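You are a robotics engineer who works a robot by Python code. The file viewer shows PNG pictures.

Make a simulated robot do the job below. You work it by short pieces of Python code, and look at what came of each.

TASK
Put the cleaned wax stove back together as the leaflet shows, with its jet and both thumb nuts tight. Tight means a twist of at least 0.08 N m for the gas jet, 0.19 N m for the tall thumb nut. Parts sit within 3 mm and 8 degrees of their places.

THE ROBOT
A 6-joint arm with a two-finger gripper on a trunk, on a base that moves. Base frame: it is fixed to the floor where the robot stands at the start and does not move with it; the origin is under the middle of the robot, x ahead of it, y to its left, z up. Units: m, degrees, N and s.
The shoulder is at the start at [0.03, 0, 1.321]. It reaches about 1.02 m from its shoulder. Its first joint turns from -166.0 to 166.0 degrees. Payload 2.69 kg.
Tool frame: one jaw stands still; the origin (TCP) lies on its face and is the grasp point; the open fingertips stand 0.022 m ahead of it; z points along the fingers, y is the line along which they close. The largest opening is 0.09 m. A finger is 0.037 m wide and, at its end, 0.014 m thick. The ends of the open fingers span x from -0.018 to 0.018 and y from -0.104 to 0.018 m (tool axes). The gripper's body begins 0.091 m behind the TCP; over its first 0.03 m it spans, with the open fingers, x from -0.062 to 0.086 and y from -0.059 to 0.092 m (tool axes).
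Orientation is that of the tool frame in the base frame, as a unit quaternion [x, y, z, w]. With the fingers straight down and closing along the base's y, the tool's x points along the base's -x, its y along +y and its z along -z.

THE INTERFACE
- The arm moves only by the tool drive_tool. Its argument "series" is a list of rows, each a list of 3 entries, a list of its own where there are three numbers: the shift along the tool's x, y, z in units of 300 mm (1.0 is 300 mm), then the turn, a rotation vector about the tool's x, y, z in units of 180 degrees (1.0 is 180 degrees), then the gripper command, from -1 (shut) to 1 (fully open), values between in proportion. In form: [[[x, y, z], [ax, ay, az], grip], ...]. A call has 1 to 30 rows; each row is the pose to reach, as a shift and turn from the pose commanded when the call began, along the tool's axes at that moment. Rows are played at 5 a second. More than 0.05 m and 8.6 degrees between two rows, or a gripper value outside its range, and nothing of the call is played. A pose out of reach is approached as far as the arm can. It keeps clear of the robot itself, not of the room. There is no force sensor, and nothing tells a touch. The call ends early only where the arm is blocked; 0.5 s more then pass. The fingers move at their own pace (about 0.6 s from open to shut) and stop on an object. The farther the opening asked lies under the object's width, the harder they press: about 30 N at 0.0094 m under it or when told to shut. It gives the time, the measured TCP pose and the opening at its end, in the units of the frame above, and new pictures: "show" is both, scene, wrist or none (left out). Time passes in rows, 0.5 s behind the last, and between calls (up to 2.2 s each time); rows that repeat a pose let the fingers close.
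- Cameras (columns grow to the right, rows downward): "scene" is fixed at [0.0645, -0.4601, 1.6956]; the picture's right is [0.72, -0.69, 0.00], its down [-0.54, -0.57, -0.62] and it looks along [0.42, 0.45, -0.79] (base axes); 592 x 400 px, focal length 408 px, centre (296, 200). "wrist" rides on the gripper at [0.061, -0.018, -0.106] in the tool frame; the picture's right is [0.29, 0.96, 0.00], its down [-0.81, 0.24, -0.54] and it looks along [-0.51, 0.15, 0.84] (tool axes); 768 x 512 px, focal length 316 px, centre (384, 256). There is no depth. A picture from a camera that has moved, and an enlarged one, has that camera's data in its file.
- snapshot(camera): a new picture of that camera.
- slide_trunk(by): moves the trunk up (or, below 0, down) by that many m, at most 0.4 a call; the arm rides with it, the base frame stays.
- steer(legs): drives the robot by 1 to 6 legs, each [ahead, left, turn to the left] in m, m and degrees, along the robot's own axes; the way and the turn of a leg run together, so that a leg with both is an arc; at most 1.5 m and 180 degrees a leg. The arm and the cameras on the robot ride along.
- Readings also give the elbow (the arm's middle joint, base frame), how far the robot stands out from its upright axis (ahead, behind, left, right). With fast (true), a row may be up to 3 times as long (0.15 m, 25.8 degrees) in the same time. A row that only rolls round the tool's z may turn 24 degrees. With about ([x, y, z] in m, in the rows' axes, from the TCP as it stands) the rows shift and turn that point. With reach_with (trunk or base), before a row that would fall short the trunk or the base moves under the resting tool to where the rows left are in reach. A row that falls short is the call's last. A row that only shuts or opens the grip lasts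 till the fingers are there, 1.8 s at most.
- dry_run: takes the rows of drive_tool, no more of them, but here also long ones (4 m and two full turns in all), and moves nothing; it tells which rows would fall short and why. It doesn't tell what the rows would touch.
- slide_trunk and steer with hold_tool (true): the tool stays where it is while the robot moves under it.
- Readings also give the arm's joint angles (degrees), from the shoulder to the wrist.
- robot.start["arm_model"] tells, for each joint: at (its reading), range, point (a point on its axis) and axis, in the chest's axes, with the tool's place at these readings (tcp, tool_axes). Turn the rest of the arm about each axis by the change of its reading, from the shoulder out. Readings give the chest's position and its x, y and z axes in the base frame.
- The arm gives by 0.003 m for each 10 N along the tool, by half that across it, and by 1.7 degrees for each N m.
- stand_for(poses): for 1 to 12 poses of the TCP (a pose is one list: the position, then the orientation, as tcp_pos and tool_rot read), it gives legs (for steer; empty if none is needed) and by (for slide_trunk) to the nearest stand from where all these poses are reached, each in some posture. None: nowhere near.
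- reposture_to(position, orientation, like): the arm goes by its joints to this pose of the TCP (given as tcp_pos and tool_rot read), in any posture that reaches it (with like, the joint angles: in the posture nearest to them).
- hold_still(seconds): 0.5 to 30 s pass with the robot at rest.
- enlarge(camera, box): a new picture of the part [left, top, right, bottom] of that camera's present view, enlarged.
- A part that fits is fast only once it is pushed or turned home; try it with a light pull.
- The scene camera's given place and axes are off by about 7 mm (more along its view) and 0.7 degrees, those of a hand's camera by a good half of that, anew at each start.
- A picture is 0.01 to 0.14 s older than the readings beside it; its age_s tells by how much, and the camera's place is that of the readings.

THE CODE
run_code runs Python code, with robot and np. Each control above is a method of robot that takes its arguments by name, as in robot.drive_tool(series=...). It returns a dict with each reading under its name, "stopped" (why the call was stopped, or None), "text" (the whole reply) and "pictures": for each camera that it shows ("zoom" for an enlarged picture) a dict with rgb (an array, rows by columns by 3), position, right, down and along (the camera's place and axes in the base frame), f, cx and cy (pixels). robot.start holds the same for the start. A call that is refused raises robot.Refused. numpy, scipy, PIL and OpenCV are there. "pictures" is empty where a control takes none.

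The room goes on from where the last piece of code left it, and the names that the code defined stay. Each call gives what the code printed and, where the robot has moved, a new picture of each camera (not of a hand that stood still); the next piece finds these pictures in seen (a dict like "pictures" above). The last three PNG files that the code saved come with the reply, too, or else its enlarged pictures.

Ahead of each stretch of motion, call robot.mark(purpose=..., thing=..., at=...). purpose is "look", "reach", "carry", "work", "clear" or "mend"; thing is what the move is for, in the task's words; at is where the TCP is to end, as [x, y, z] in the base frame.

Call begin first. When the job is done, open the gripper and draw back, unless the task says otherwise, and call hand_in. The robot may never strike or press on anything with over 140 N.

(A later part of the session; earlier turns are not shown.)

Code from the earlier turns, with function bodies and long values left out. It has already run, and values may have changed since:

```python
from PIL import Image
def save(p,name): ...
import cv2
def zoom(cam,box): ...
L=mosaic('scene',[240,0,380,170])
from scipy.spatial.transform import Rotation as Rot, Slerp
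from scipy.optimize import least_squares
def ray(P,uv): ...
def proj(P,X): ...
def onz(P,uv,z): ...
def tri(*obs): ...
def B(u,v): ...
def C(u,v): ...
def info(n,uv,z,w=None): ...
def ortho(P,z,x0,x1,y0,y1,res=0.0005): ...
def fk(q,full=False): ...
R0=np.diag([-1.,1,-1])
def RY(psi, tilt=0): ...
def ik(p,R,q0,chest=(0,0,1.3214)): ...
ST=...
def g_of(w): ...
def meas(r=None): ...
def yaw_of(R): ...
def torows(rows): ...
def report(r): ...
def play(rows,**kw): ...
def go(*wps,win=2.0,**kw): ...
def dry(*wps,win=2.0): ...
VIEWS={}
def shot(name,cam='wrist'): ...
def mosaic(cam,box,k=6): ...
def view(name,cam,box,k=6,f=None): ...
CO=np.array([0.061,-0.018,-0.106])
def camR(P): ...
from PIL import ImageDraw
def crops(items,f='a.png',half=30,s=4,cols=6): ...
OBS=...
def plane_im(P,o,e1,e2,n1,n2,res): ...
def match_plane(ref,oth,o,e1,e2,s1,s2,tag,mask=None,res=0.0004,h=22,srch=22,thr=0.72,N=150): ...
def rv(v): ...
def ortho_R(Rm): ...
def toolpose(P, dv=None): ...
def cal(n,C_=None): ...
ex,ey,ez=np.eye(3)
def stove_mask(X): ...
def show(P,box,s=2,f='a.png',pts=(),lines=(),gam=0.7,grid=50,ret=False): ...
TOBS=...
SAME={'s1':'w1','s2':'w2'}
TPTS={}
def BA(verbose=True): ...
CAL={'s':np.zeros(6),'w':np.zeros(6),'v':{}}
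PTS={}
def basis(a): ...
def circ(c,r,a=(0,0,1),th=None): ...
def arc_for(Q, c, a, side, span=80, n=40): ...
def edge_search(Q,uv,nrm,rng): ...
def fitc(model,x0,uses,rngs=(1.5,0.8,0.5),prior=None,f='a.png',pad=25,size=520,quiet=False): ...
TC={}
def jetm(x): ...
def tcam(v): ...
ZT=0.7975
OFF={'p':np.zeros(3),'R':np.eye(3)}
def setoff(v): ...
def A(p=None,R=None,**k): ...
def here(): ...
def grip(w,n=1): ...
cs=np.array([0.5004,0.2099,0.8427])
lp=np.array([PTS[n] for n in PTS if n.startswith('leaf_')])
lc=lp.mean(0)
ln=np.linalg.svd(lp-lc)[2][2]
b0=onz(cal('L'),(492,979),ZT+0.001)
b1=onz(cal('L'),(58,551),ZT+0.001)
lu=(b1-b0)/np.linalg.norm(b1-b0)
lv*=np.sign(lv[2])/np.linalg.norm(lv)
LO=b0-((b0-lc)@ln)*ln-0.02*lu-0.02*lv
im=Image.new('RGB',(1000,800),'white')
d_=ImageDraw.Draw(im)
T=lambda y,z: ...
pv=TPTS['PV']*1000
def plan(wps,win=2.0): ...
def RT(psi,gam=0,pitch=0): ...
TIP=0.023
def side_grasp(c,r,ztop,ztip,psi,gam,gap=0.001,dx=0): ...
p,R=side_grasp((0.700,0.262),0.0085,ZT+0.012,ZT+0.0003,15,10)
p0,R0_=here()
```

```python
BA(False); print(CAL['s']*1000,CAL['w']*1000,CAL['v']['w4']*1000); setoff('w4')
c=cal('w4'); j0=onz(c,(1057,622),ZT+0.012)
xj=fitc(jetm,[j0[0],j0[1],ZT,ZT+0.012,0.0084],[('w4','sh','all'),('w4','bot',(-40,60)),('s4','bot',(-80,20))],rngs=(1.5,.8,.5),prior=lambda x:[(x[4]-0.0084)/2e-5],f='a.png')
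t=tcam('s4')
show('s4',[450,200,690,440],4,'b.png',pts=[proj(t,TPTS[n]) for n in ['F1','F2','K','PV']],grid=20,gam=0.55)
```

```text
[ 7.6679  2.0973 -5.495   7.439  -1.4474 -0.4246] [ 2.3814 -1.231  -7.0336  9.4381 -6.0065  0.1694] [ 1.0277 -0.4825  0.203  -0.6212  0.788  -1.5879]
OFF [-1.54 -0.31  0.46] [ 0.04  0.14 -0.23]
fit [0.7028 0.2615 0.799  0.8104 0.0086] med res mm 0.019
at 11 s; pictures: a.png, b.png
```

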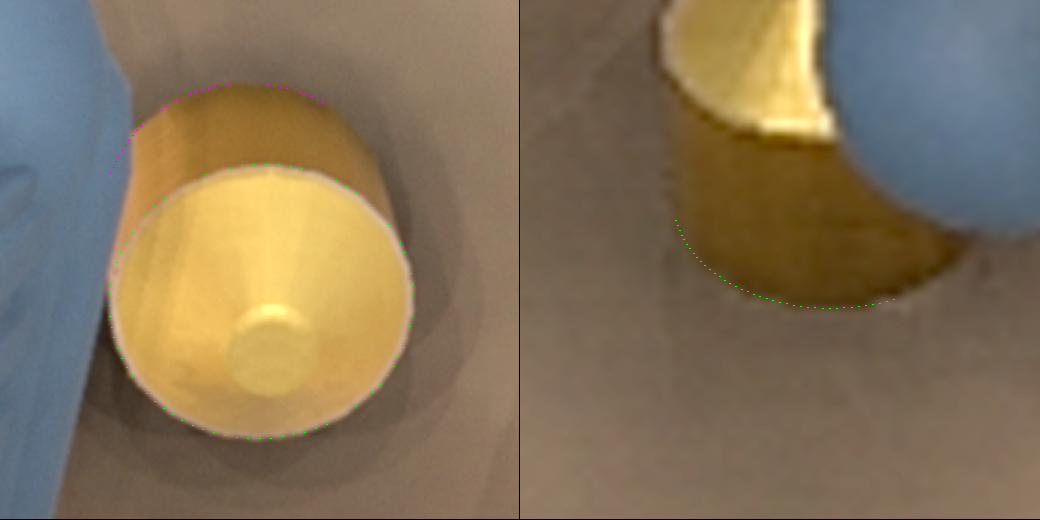

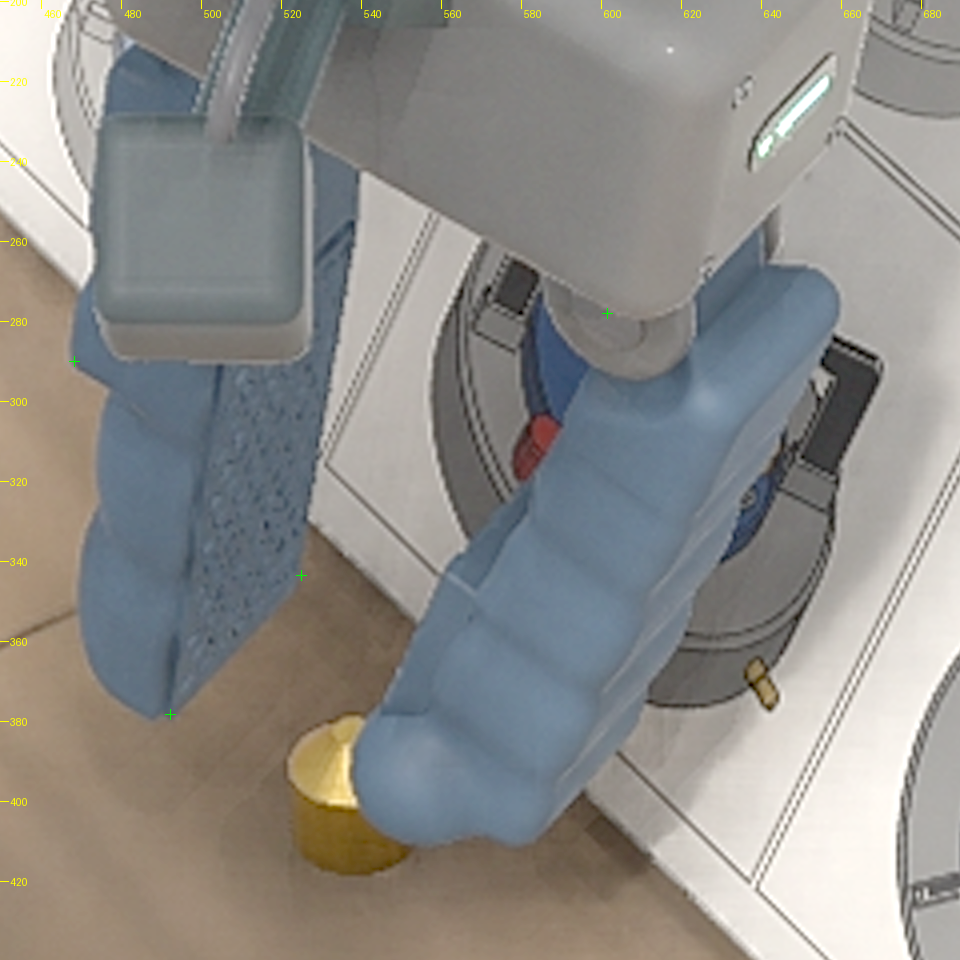

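```python
TOBS['F1']['s4']=(492.7,378);TOBS['F2']['s4']=(524.5,346);TOBS['K']['s4']=(467.7,289.5)
TOBS['F2'].pop('w2',None)
TOBS['K']['s3b']=(101,162)
BA(); setoff('w4')
xj=fitc(jetm,xj,[('w4','sh','all'),('w4','bot',(-30,60)),('s4','bot',(-80,20))],rngs=(.8,.5),f=None)
xj0=fitc(jetm,[0.6739,0.2042,0.7975,0.8096,0.0084],[('w2','sh','all'),('w2','bot','near'),('s2','sh','near'),('s2','bot','near'),('s2','side','')],rngs=(1,.6,.4),f=None)
for v in ['w1','w2','w3','w4']:
    P=VIEWS[v]; p,R=cal(v)['tool']; print(v,'tcp-true',((P['tcp'][0]-p)*1000).round(1),'cam-true',((P['position']-R@CO-p)*1000).round(1),'cmd-true',((P['cmd'][0]-p)*1000).round(1))
```

```text
scene [ 8.4918  3.128  -6.781 ] [ 0.4312 -0.083  -0.0126] wrist [ 1.6826 -1.1089 -6.5198] [ 0.537  -0.3368 -0.0008] ztop 0.8428732572113918
w1 [-0.22 -0.4  -0.54] [ 0.03 -0.11  0.01]
w2 [-0.27  0.17  0.26] [-0.07  0.01  0.01]
w3 [0.05 0.17 0.62] [ 0.05 -0.05  0.07]
w4 [ 0.57 -0.33  0.2 ] [-0.05  0.06 -0.11]
wz [-0.2   0.33 -0.46] [ 0.05 -0.01  0.03]
{'L': 0.39, 's2': 0.64, 'w1': 0.46, 'w2': 0.84, 'w3': 0.21, 'w4': 0.36, 'wz': 0.67, 'TF1': 0.32, 'TF2': 0.56, 'TM1': 0.35, 'TM2': 0.71, 'TM3': 0.39, 'TPV': 0.02, 'TK': 0.54, 'plane': 0.22, 'pad': 0.28, 'ps': 0.84, 'pw': 1.3, 'pv': 0.5}
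jet [0.6733 0.206  0.8152]
c [0.5008 0.2114 0.8596]
pin [0.5352 0.2066 0.8577]
studL [0.5094 0.2738 0.8826]
studR [0.492  0.1492 0.8821]
valve [0.4079 0.2243 0.8592]
sFR1 [0.5612 0.1225 0.8586]
sFR2 [0.5693 0.1288 0.8584]
sFR3 [0.5445 0.1445 0.8587]
sFR4 [0.5529 0.1505 0.8584]
F1 [14.6  0.1 21.7]
F2 [-14.8   0.   21.7]
M1 [ 12.7 -38.  -25.8]
M2 [-12.9 -37.9 -25.8]
M3 [ 12.8 -35.3   4.5]
PV [ 12.5 -47.7 -81.6]
K [ 16.3  20.6 -30.3]
OFF [-2.   -0.16  0.46] [ 0.03  0.16 -0.25]
fit [0.7028 0.2619 0.7987 0.8101 0.0086] med res mm 0.019
fit [0.6736 0.2056 0.7981 0.8103 0.0084] med res mm 0.049
w1 tcp-true [0.4 0.3 1.6] cam-true [ 0.2  0.6 -0.4] cmd-true [1.8 1.8 0.5]
w2 tcp-true [ 0.2 -1.5  0.1] cam-true [ 0.3  1.1 -0.7] cmd-true [ 0.8 -0.1 -1. ]
w3 tcp-true [-0.1 -0.5 -0.5] cam-true [ 0.1  0.2 -0.7] cmd-true [ 1.7  1.4 -2.3]
w4 tcp-true [-0.1  0.3 -0.1] cam-true [-1.   0.1 -0.4] cmd-true [ 2.   0.2 -0.5]
at 11 s; pictures: none, as the robot has not moved
```

```python
ZT=0.798; TIP=0.022
cs=np.array([0.5008,0.2115,0.8429])
p,R=side_grasp(xj,0.0085,ZT+0.012,ZT+0.0002,15,10,gap=0.0008); print(p)
robot.mark(purpose='mend',thing='gas jet',at=list(p))
go(A(p+[0,0,0.018],R,v=0.012),A(p,R,v=0.008))
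view('w5','wrist',[0,0,768,512],3); view('s5','scene',[195,70,335,215],6); SAME['s5']='w5'
def locate(v,sv=None,leaf=False,top=True,tool=None):
    """refine one view's tool pose on known surface points"""
    obs=[]
    for it in range(2):
        new=[]
        if top: new+=[(q,cs[2],ez,cs) for q in match_plane('s2',v,cs-[.14,.14,0],ex,ey,.28,.28,'top',stove_mask,thr=0.65)]
        if leaf: new+=[(q,0,ln,lc) for q in match_plane('L',v,LO,lu,lv,.46,.33,'leaf',thr=0.7,N=500)]
        X=[];U=[]
        for (n,ua,ub,_),_,nn,pp in new:
            if n in PTS: X.append(PTS[n]);U.append(ub)
        if len(X)<4: print('few points'); break
        X=np.array(X);U=np.array(U)
        def f(x):
            CAL['v'][v]=x; Q=cal(v); dep=(X-Q['position'])@Q['along']
            return np.r_[((proj(Q,X)-U)*(dep/Q['f'])[:,None]/0.0002).ravel(),x/np.r_[[.0006]*3,[.0015]*3]]
        s=least_squares(f,CAL['v'].get(v,np.zeros(6)),loss='soft_l1',x_scale=0.001); CAL['v'][v]=s.x
    print(v,len(X),'dv',(CAL['v'].get(v,np.zeros(6))[:3]*1000).round(2),'tool',cal(v)['tool'][0])
    setoff(v)
lp=np.array([PTS[n] for n in PTS if n.startswith('leaf_')]); lc=lp.mean(0); ln=np.linalg.svd(lp-lc)[2][2]
b0=onz(cal('L'),(492,979),ZT+0.001); b1=onz(cal('L'),(58,551),ZT+0.001); lu=(b1-b0)/np.linalg.norm(b1-b0); lu-=ln*(ln@lu); lv=np.cross(ln,lu); lv*=np.sign(lv[2])/np.linalg.norm(lv)
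LO=b0-((b0-lc)@ln)*ln-0.02*lu-0.02*lv
locate('w5',leaf=True,top=False)
show('w5',[800,400,1400,1000],1.5,'b.png'); show('s5',[450,250,690,490],4,'a.png',grid=20,gam=0.55)
```

```text
[0.7008 0.2692 0.8199]
t 12.9 tcp [0.7012 0.269  0.8215] yaw 15.0 open 0.0239 | meas-cmd mm [-1.6 -0.4  2.1] deg [-0.16  0.32 -0.24] q [-18.6, 91.5, 0.0, 38.7, 13.0, 49.8, -4.9] 
leaf w5 55 shift [-0.1518 -3.7956  0.8295]
few points
w5 0 dv [0. 0. 0.] tool [0.7018 0.2686 0.8207]
OFF [-1.03 -0.76  1.26] [-0.08  0.27 -0.19]
at 13 s; pictures: scene, wrist, b.png, a.png
```

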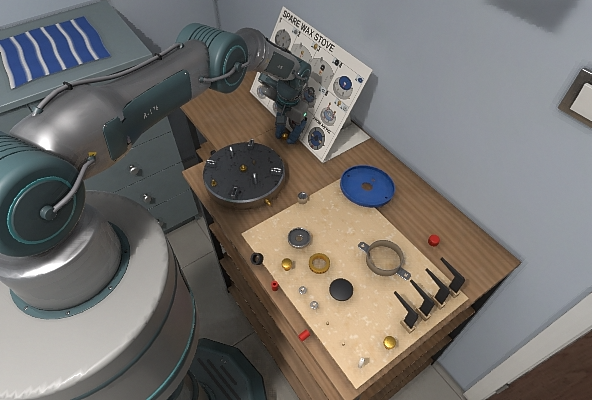

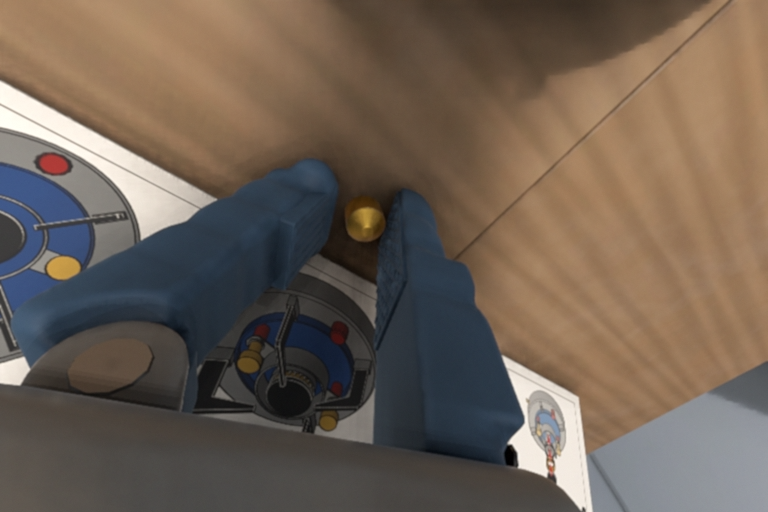

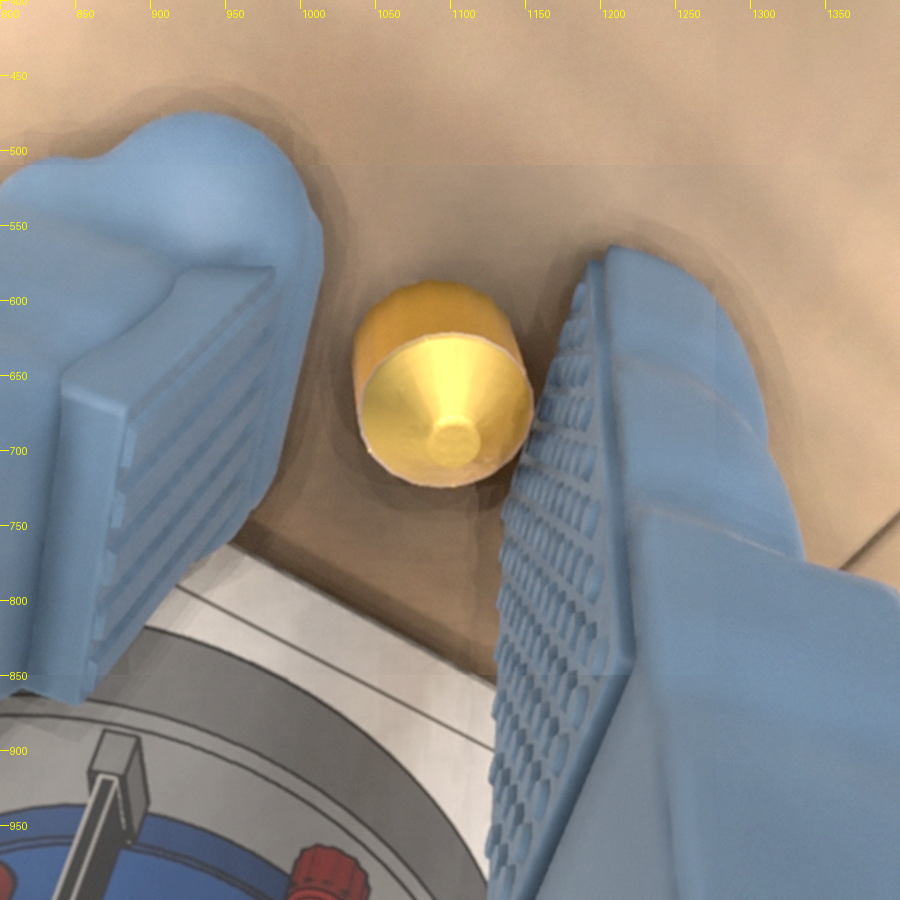

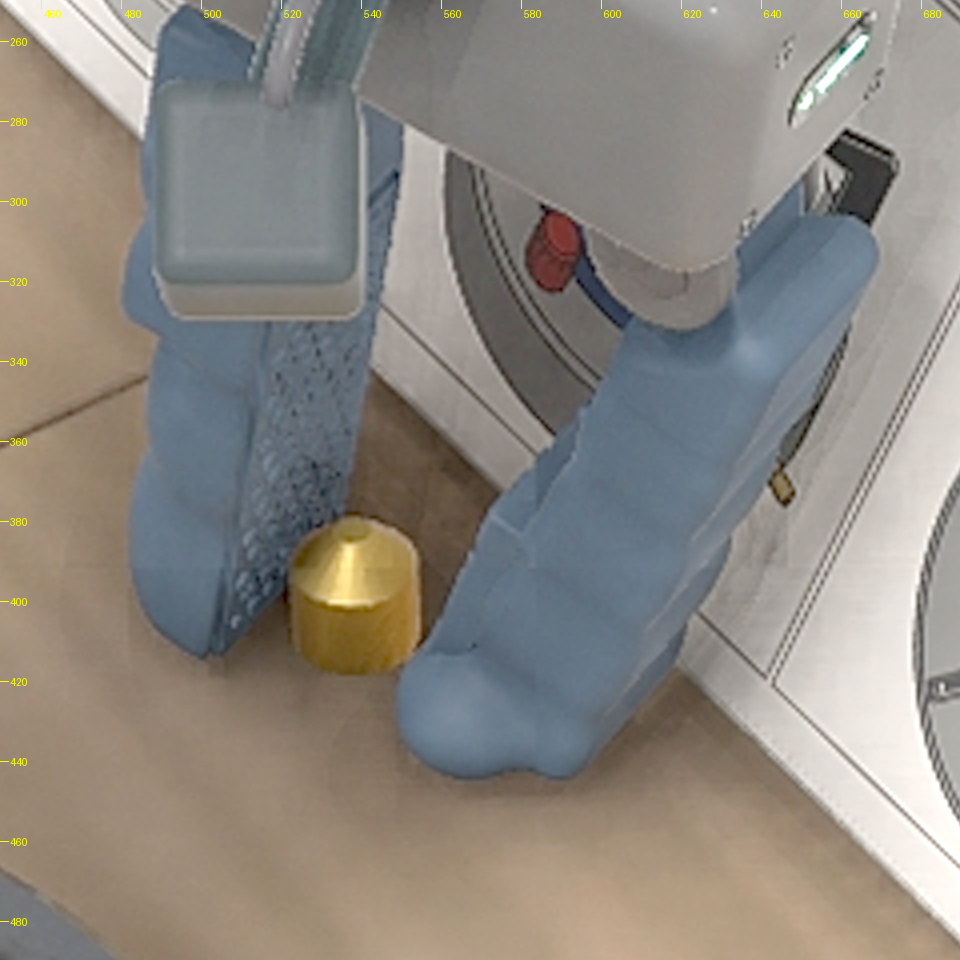

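```python
L2=view('L2','scene',[240,0,380,170],6)
a=cv2.cvtColor(L['rgb'],cv2.COLOR_RGB2GRAY).astype(np.float32); b=cv2.cvtColor(L2['rgb'],cv2.COLOR_RGB2GRAY).astype(np.float32)
for n,(x,y) in {'topL':(280,80),'topR':(716,484),'botR':(470,900),'botL':(130,560),'foot':(760,828),'socket':(66,860)}.items():
    c=cv2.matchTemplate(b[y-45:y+45,x-45:x+45],a[y-25:y+25,x-25:x+25],cv2.TM_CCOEFF_NORMED); j,i=np.unravel_index(c.argmax(),c.shape); print(n,i-20,j-20,c.max().round(2))
save(L2,'a.png')
G=view('tmp','scene',[200,20,340,170],6); save(G,'b.png')
```

```text
topL 1 -1 0.93
topR 4 -2 0.97
botR 5 -2 0.96
botL 2 0 0.47
foot 3 -2 0.96
socket 0 0 0.94
at 13 s; pictures: a.png, b.png
```

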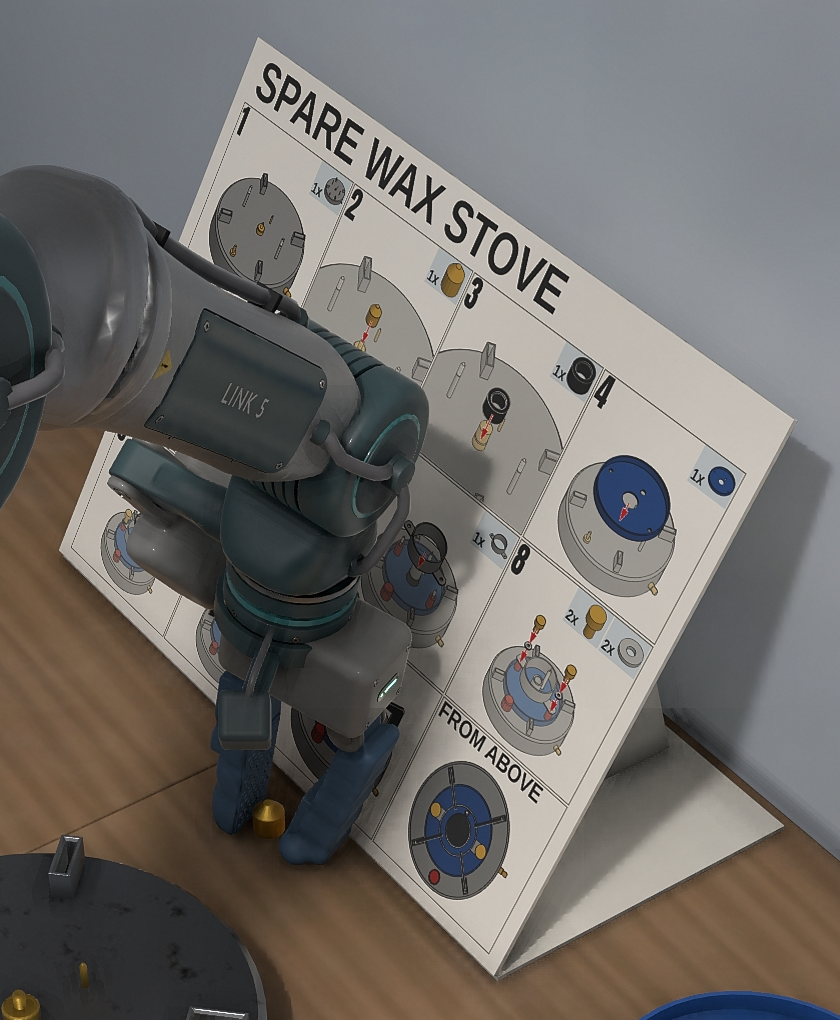

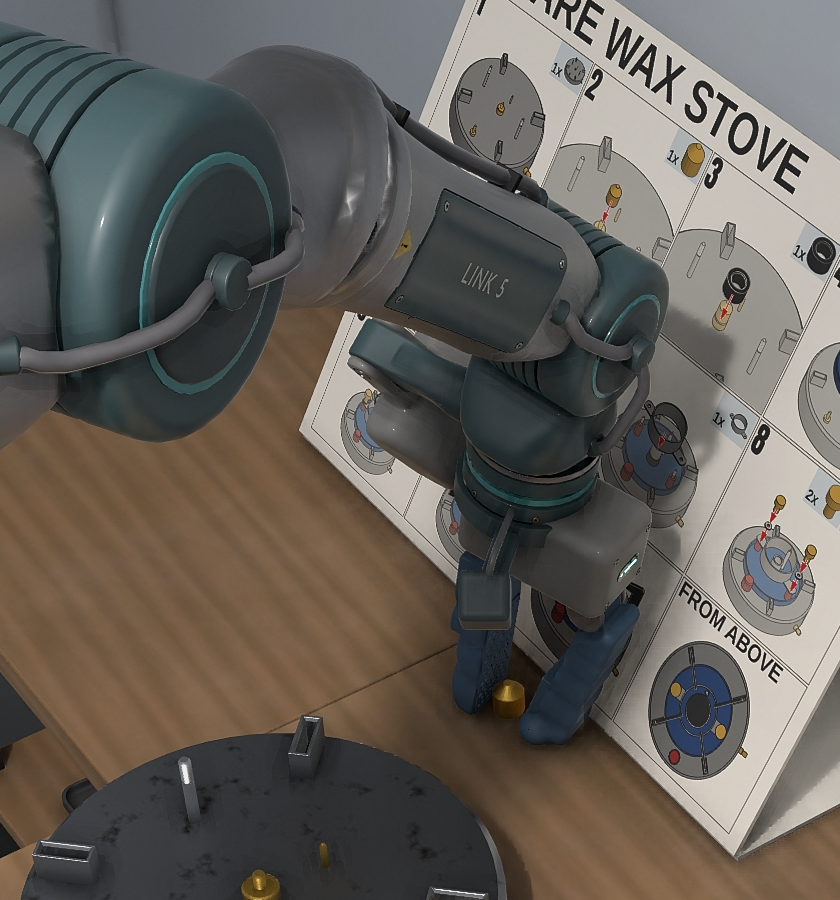

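```python
for n in list(OBS):
    OBS[n].pop('w5',None)
    if len(OBS[n])<2: del OBS[n]
TC['tw5']=tcam('w5');TC['ts5']=tcam('s5')
show('s5',[450,250,690,490],4,'b.png',grid=20,gam=0.55,pts=[proj(TC['ts5'],TPTS[n]) for n in ['F1','F2','K','PV']])
def axis_of(a,b): 
    v=np.array([a,b,-1.]); return v/np.linalg.norm(v)
def jet_t(x):
    a=axis_of(x[3],x[4]); c=np.array(x[:3])
    return {'sh':(c,0.0085,a),'bot':(c-0.012*a,0.0085,a),'top':(c+0.005*a,0.0024,a),'side':(None,c-0.012*a,c,0.0085)}
xt=fitc(jet_t,[0,-0.009,0.012,0,0.17],[('tw5','sh','all'),('tw5','bot','near')],rngs=(1.5,.8,.5),f='a.png')
p,R=cal('w5')['tool']; print(R.T@(np.array([xj[0],xj[1],ZT+0.012])-p))
```

```text
fit [-0.0001 -0.0099  0.0106  0.0191  0.1576] med res mm 0.029
[ 0.0008 -0.0085  0.0094]
at 13 s; pictures: b.png, a.png
```

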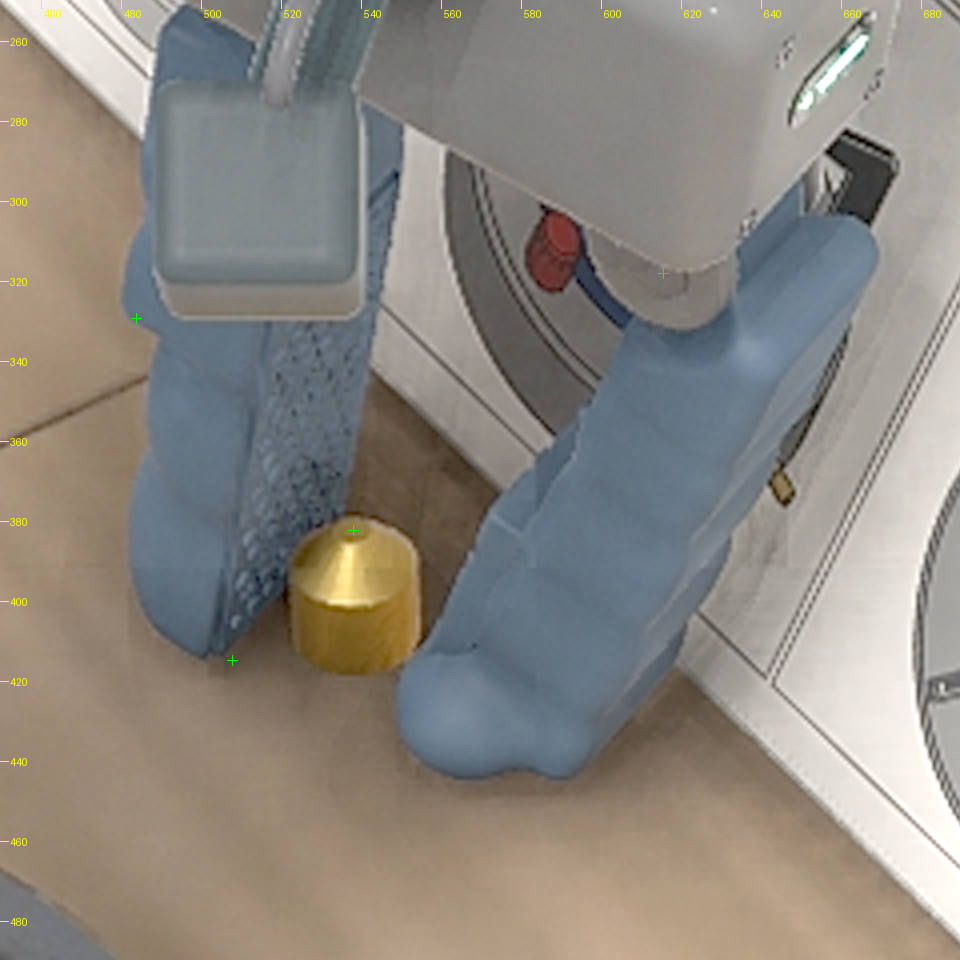

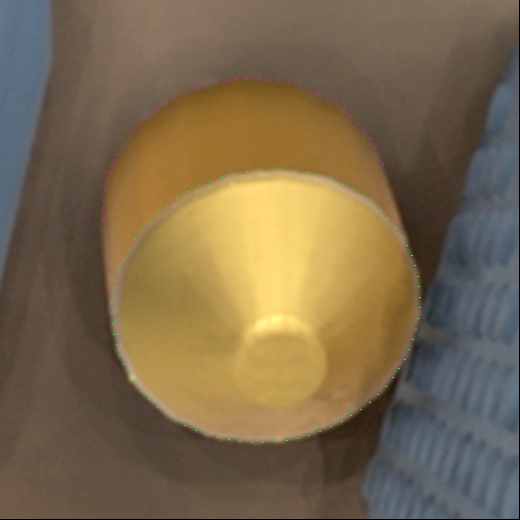

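```python
p,R=ST['p'].copy(),ST['R'].copy()
d=np.array([0,0,-0.0015])
r=play([(p+d*0.6,R,0.0205),(p+d,R,0.0205),(p+d,R,0.017),(p+d,R,0.017),(p+d,R,0.0135)])
view('w6','wrist',[256,140,448,280],6); show('w6',[200,100,1100,800],1,'b.png'); view('s6','scene',[265,105,315,155],6); show('s6',[0,0,300,300],3,'a.png')
TC['tw6']=tcam('w6')
xt=fitc(jet_t,[0,-0.009,0.010,0,0.17],[('tw6','sh','all'),('tw6','bot','near')],rngs=(1.5,.8,.5),f='c.png')
```

```text
t 14.6 tcp [0.702  0.2686 0.8215] yaw 15.1 open 0.0154 | meas-cmd mm [-0.8 -0.8  3.6] deg [-0.02  0.21 -0.12] q [-18.5, 91.9, 0.0, 37.9, 13.0, 50.2, -5.0] 
fit [-0.     -0.0082  0.0107  0.0077  0.2091] med res mm 0.026
at 15 s; pictures: scene, wrist, b.png, a.png, c.png
```

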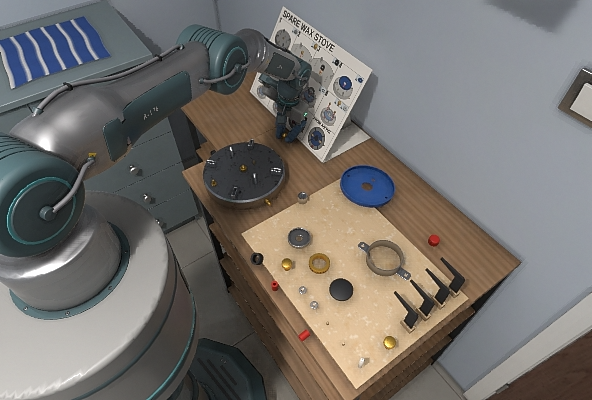

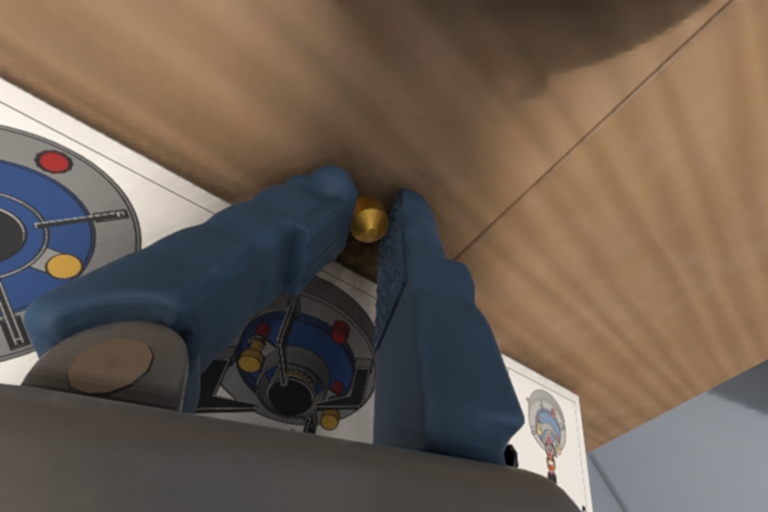

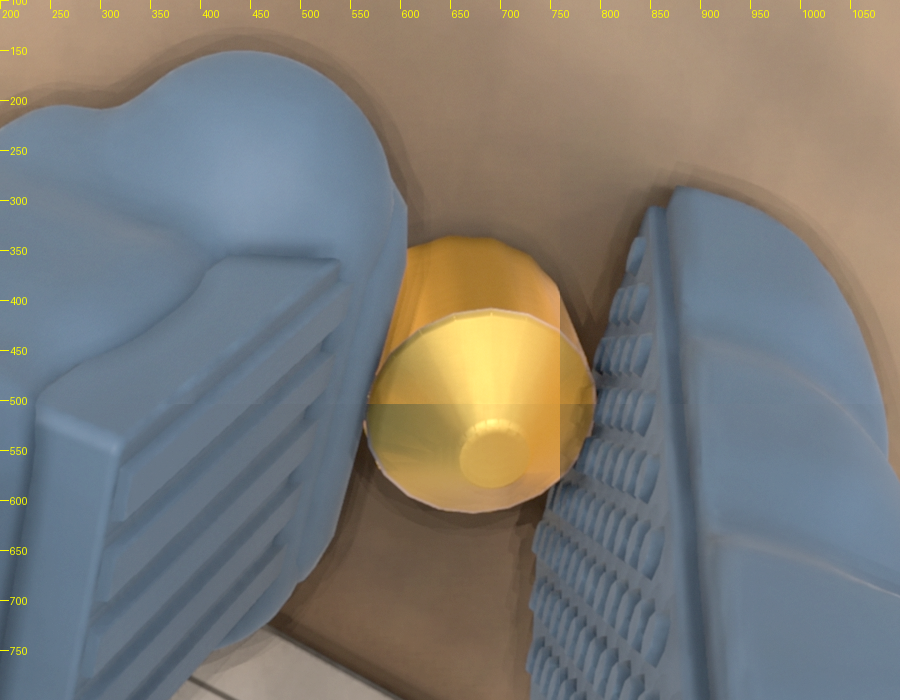

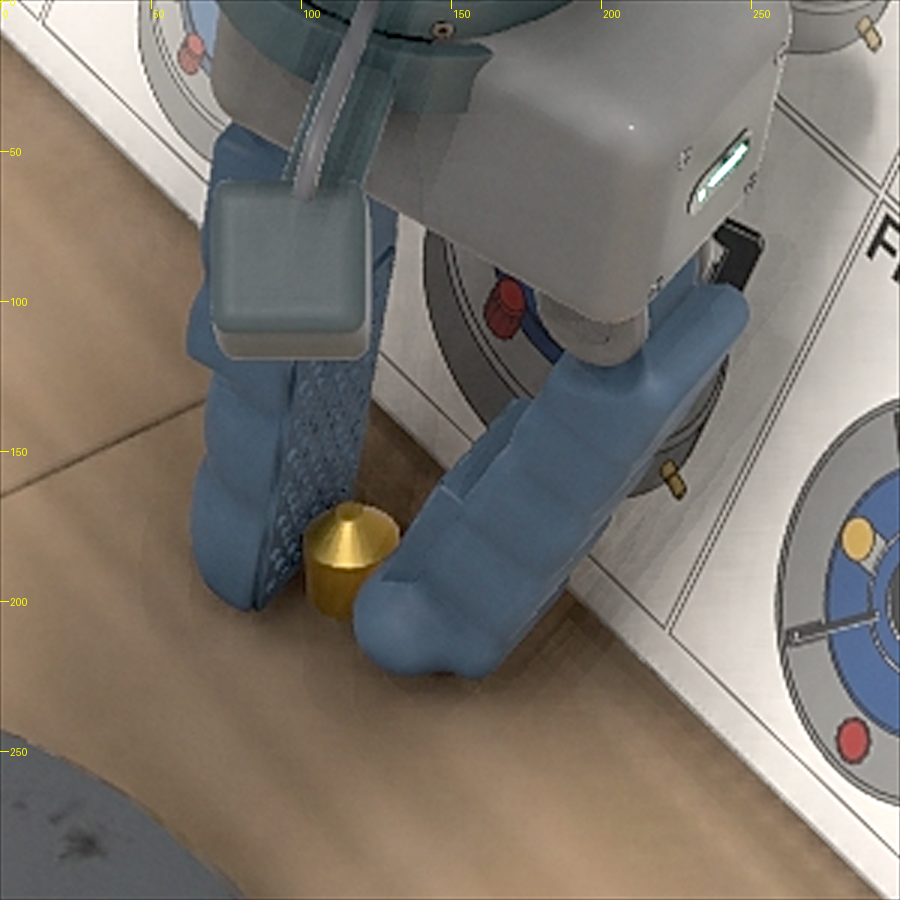

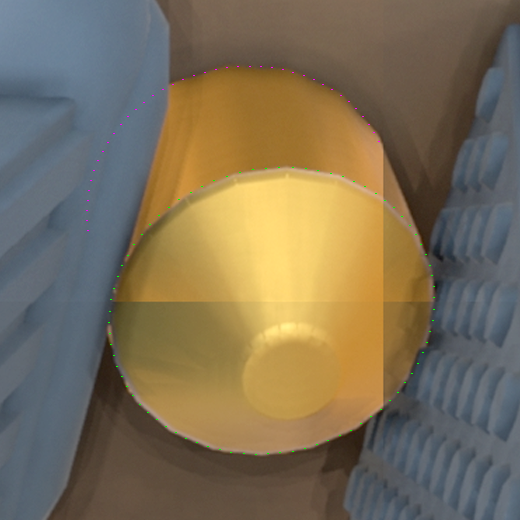

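```python
def pose_for(pt_tool,target,R): return np.array(target,float)-R@np.array(pt_tool,float)
OFF['p']=np.array([-0.0016,-0.001,0.0004]); OFF['R']=rv(np.radians([0,0.18,-0.05]))
CEN=np.array([0.5008,0.2115,0.8429])
jb=np.array([-0.0001,-0.0107,0.0224])
R=RT(25,11.5); p=pose_for(jb,[CEN[0],CEN[1],0.866],R); print(p)
robot.mark(purpose='carry',thing='gas jet',at=list(p-[0,0,0.011]))
p0,R0_=here()
go(A(p0+[-0.003,0,0.025],v=0.015),A([0.66,0.25,0.915],v=0.035),A(p+[0.02,0,0.025],R,v=0.04),A(p,R,v=0.015))
view('w7','wrist',[0,0,768,512],3); view('s7','scene',[195,110,335,215],6); SAME['s7']='w7'
show('w7',[800,400,1400,1000],1.5,'b.png'); show('s7',[150,150,450,450],3,'a.png')
```

```text
[0.4982 0.2169 0.8901]
t 17.3 tcp [0.498  0.214  0.8906] yaw 25.1 open 0.0154 | meas-cmd mm [-1.8 -3.9  0.9] deg [-0.3   0.03  0.01] q [-19.5, 61.8, 0.0, 102.9, 35.7, 19.5, -39.7]
at 17 s; pictures: scene, wrist, b.png, a.png
```

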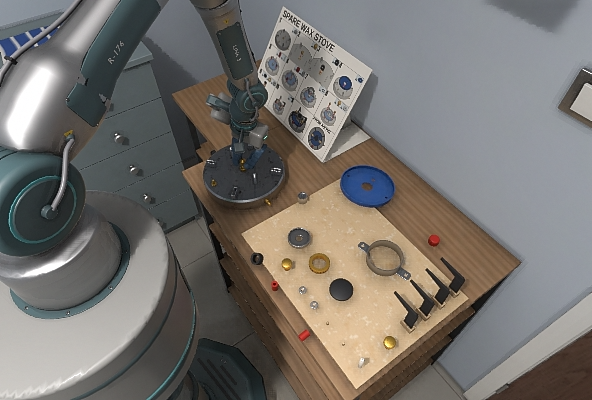

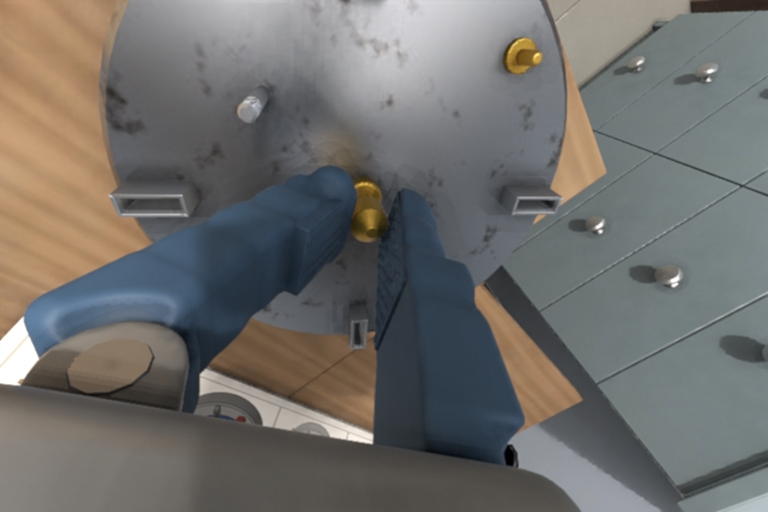

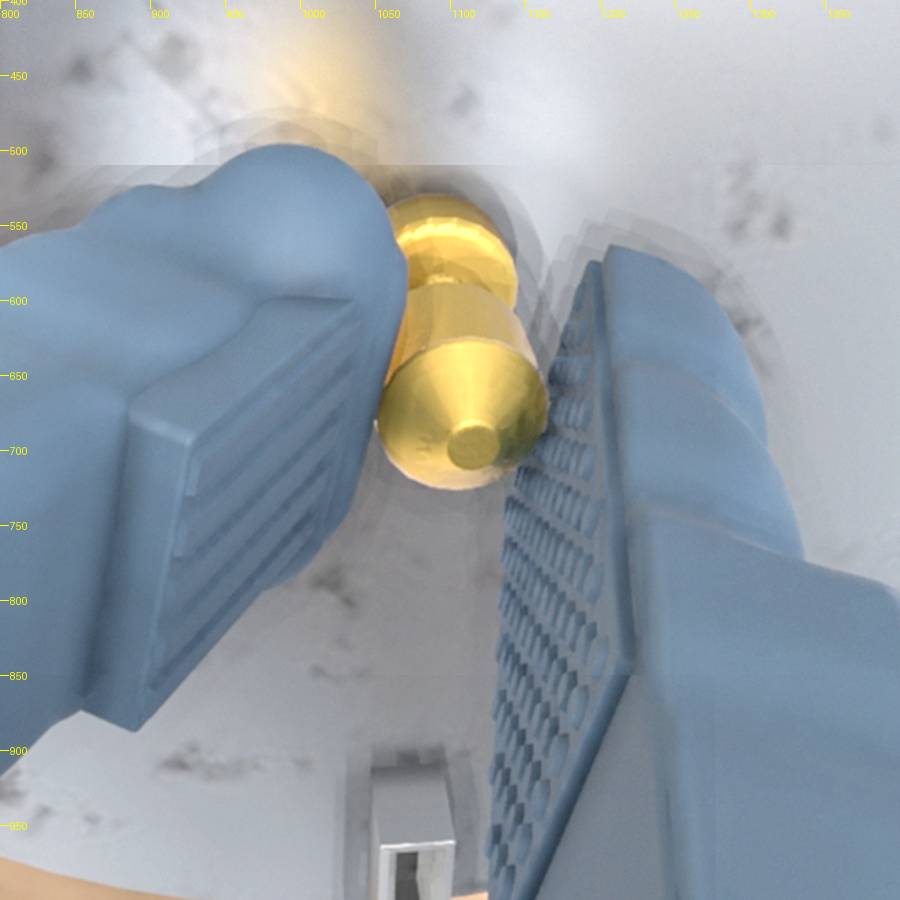

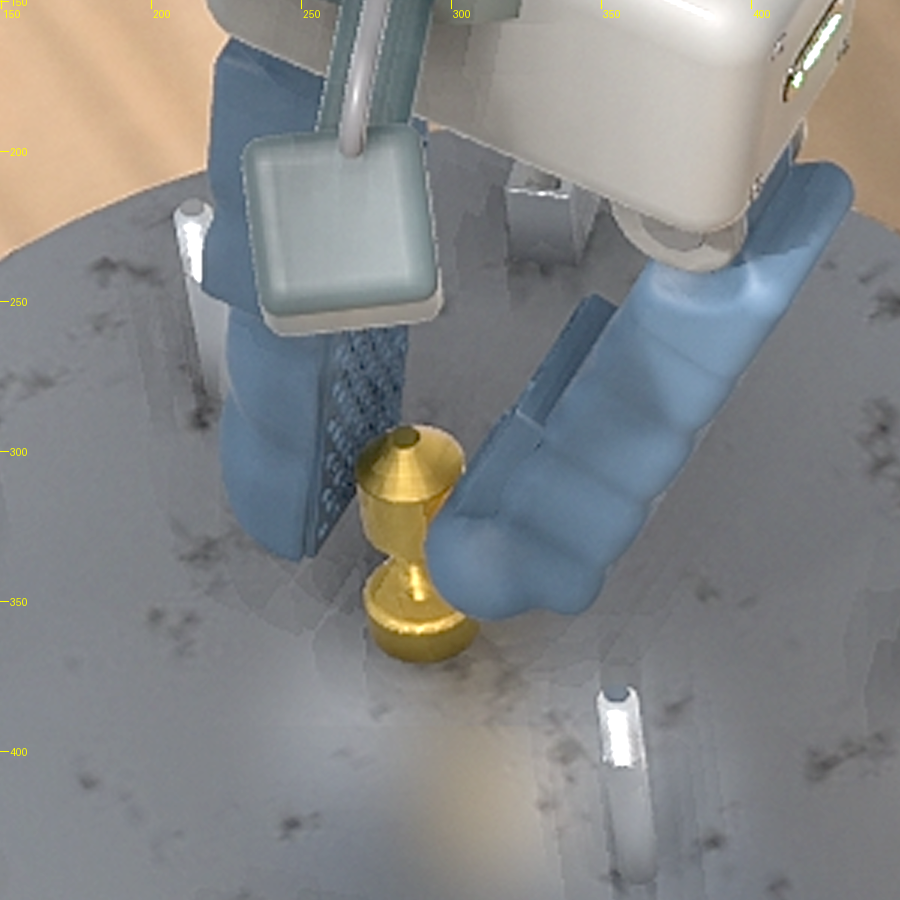

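```python
match_plane('s2','w7',cs-[.14,.14,0],ex,ey,.28,.28,'top',stove_mask,thr=0.7)
match_plane('w1','w7',cs-[.14,.14,0],ex,ey,.28,.28,'top',stove_mask,thr=0.8)
TOBS['F1']['s7']=(253.3,333.3); TOBS['K']['s7']=(218,245)
def prune(thr=0.0006):
    cams={v:cal(v) for v in VIEWS if VIEWS[v].get('cam')}; k=0
    for n in list(OBS):
        if n not in PTS: continue
        for v,uv in list(OBS[n].items()):
            Q=cams[v]; e=np.linalg.norm(proj(Q,PTS[n])-uv)*((PTS[n]-Q['position'])@Q['along'])/Q['f']
            if e>thr and '_' in n: del OBS[n]; k+=1; break
    print('pruned',k)
BA(False); prune(); BA(); setoff('w7')
c=cal('w7'); crops([(n,'w7',proj(c,PTS[n])) for n in ['studR','valve','sFR1','sFR2','sFR3','sFR4']],f='c.png')
```

```text
top w7 27 shift [-0.2242 -1.5078  0.    ]
top w7 28 shift [-0.139  -1.3162  0.    ]
pruned 11
scene [ 8.0921  3.1665 -7.5712] [ 0.4371 -0.0739 -0.0368] wrist [ 1.5697 -0.9924 -5.5597] [ 0.4966 -0.3335  0.0096] ztop 0.842001000347261
w1 [-0.33 -0.56 -0.45] [ 0.02 -0.14 -0.01]
w2 [-0.27  0.04  0.35] [-0.09 -0.02 -0.  ]
w3 [0.05 0.02 0.68] [ 0.04 -0.07  0.07]
w4 [ 0.7  -0.44 -0.23] [-0.    0.02 -0.07]
w7 [0.08 0.89 0.15] [ 0.06  0.04 -0.01]
wz [-0.27  0.09 -0.36] [ 0.03 -0.    0.02]
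{'L': 0.38, 's2': 0.45, 'w1': 0.45, 'w2': 0.4, 'w3': 0.21, 'w4': 0.27, 'w7': 0.43, 'wz': 0.33, 'TF1': 0.6, 'TF2': 0.61, 'TM1': 0.37, 'TM2': 0.7, 'TM3': 0.37, 'TPV': 0.01, 'TK': 0.54, 'plane': 0.13, 'pad': 0.41, 'ps': 0.86, 'pw': 1.17, 'pv': 0.53}
jet [0.6731 0.2059 0.8143]
c [0.5006 0.2114 0.8588]
pin [0.535  0.2066 0.8568]
studL [0.5092 0.2738 0.8817]
studR [0.4918 0.1493 0.8811]
valve [0.4077 0.2244 0.8583]
sFR1 [0.5609 0.1225 0.8577]
sFR2 [0.569  0.1288 0.8575]
sFR3 [0.5443 0.1445 0.8578]
sFR4 [0.5526 0.1505 0.8576]
F1 [14.6  0.4 22.4]
F2 [-14.7   0.2  22.5]
M1 [ 12.6 -37.9 -24.8]
M2 [-13.  -37.7 -24.8]
M3 [ 12.7 -35.2   5.5]
PV [ 12.3 -47.6 -80.6]
K [ 16.2  20.8 -29.4]
OFF [-1.25 -2.75  0.94] [-0.18  0.08  0.01]
at 17 s; pictures: c.png
```

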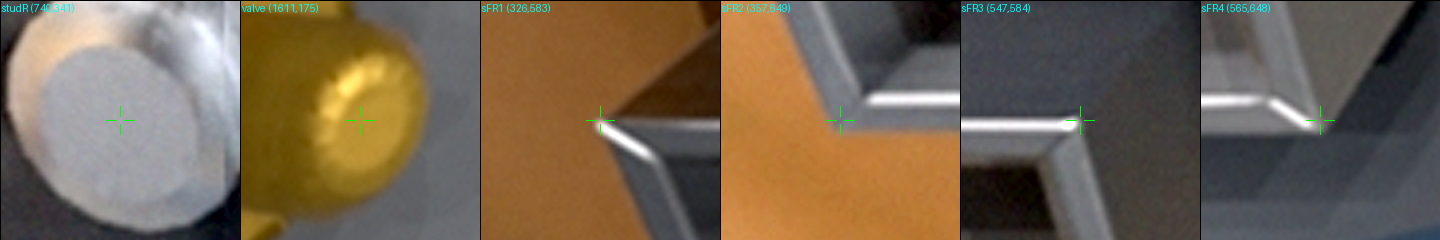

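```python
def axis_up(a,b):
    v=np.array([a,b,1.]); return v/np.linalg.norm(v)
def jet_w(x):
    a=axis_up(x[3],x[4]); c=np.array(x[:3])
    return {'sh':(c,0.0085,a),'bot':(c-0.012*a,0.0085,a),'top':(c+0.005*a,0.0022,a),'side':(None,c-0.012*a,c,0.0085)}
p,R=cal('w7')['tool']; c0=p+R@xt[:3]; print(c0, R@axis_of(xt[3],xt[4]))
xw=fitc(jet_w,np.r_[c0,0,0],[('w7','sh','all'),('w7','bot',(-40,70)),('s7','sh','all'),('s7','bot',(-80,10))],rngs=(1.,.6,.4),f='a.png')
xb=fitc(jetm,[CEN[0],CEN[1],0.8429,0.850,0.009],[('w7','bot',(-40,70)),('w2','sh','far'),('w2','bot','near'),('w2','side',''),('s2','sh','far'),('s2','bot','near'),('s2','side','')],f='b.png')
print('jet bottom',jet_w(xw)['bot'][0],'tool frame',R.T@(jet_w(xw)['bot'][0]-p))
```

```text
[0.5011 0.2098 0.8785] [-0.0109  0.005   0.9999]
fit [0.5012 0.2104 0.8777 0.0148 0.0615] med res mm 0.061
fit [0.5005 0.2116 0.8422 0.8491 0.0088] med res mm 0.052
jet bottom [0.501  0.2096 0.8657] tool frame [ 0.0001 -0.0108  0.0232]
at 17 s; pictures: a.png, b.png
```

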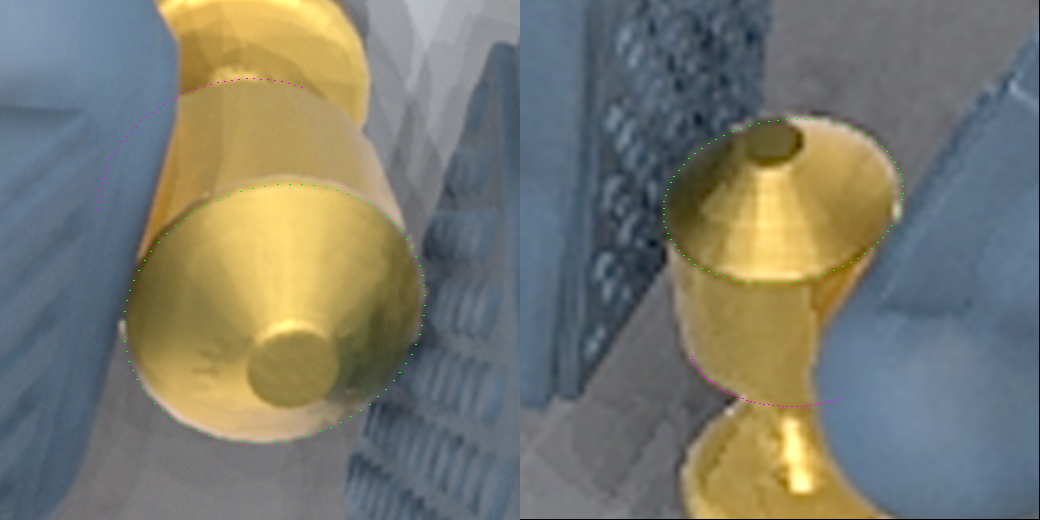

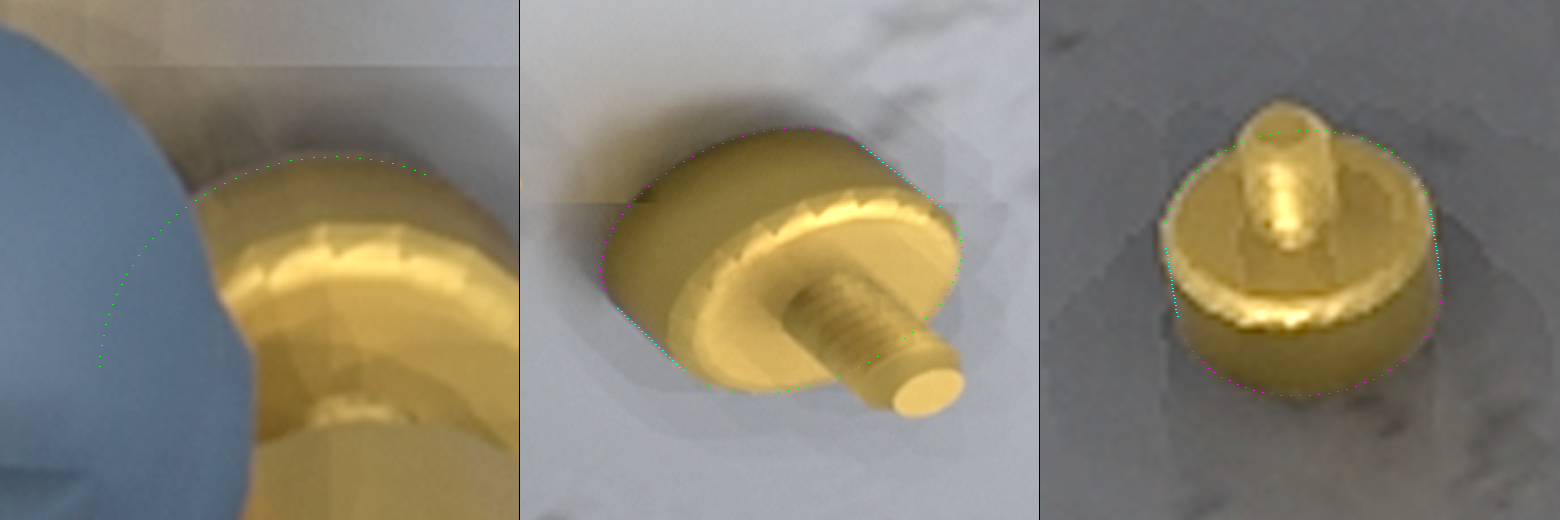

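```python
def jet_w(x):
    a=axis_up(x[3],x[4]); c=np.array(x[:3]); r=x[5]
    return {'sh':(c,r,a),'bot':(c-x[7]*a,r,a),'top':(c+x[6]*a,0.0023,a),'side':(None,c-0.008*a,c,r)}
xw=fitc(jet_w,np.r_[xw[:5],0.0084,0.005,0.012],[('w7','sh','all'),('w7','top','all'),('w7','bot',(-60,10)),('w7','side','L'),('s7','sh','all'),('s7','top','all'),('s7','side','R'),('s7','bot',(-60,0))],rngs=(.6,.4,.3),f='a.png',prior=lambda x:[(x[7]-0.012)/1e-4],size=700)
print('jet bottom',jet_w(xw)['bot'][0],'tool frame',R.T@(jet_w(xw)['bot'][0]-p))
```

```text
fit [0.5009 0.2101 0.8783 0.0095 0.0505 0.0084 0.0054 0.012 ] med res mm 0.042
jet bottom [0.5008 0.2095 0.8662] tool frame [ 0.0003 -0.0107  0.0227]
at 17 s; pictures: a.png
```

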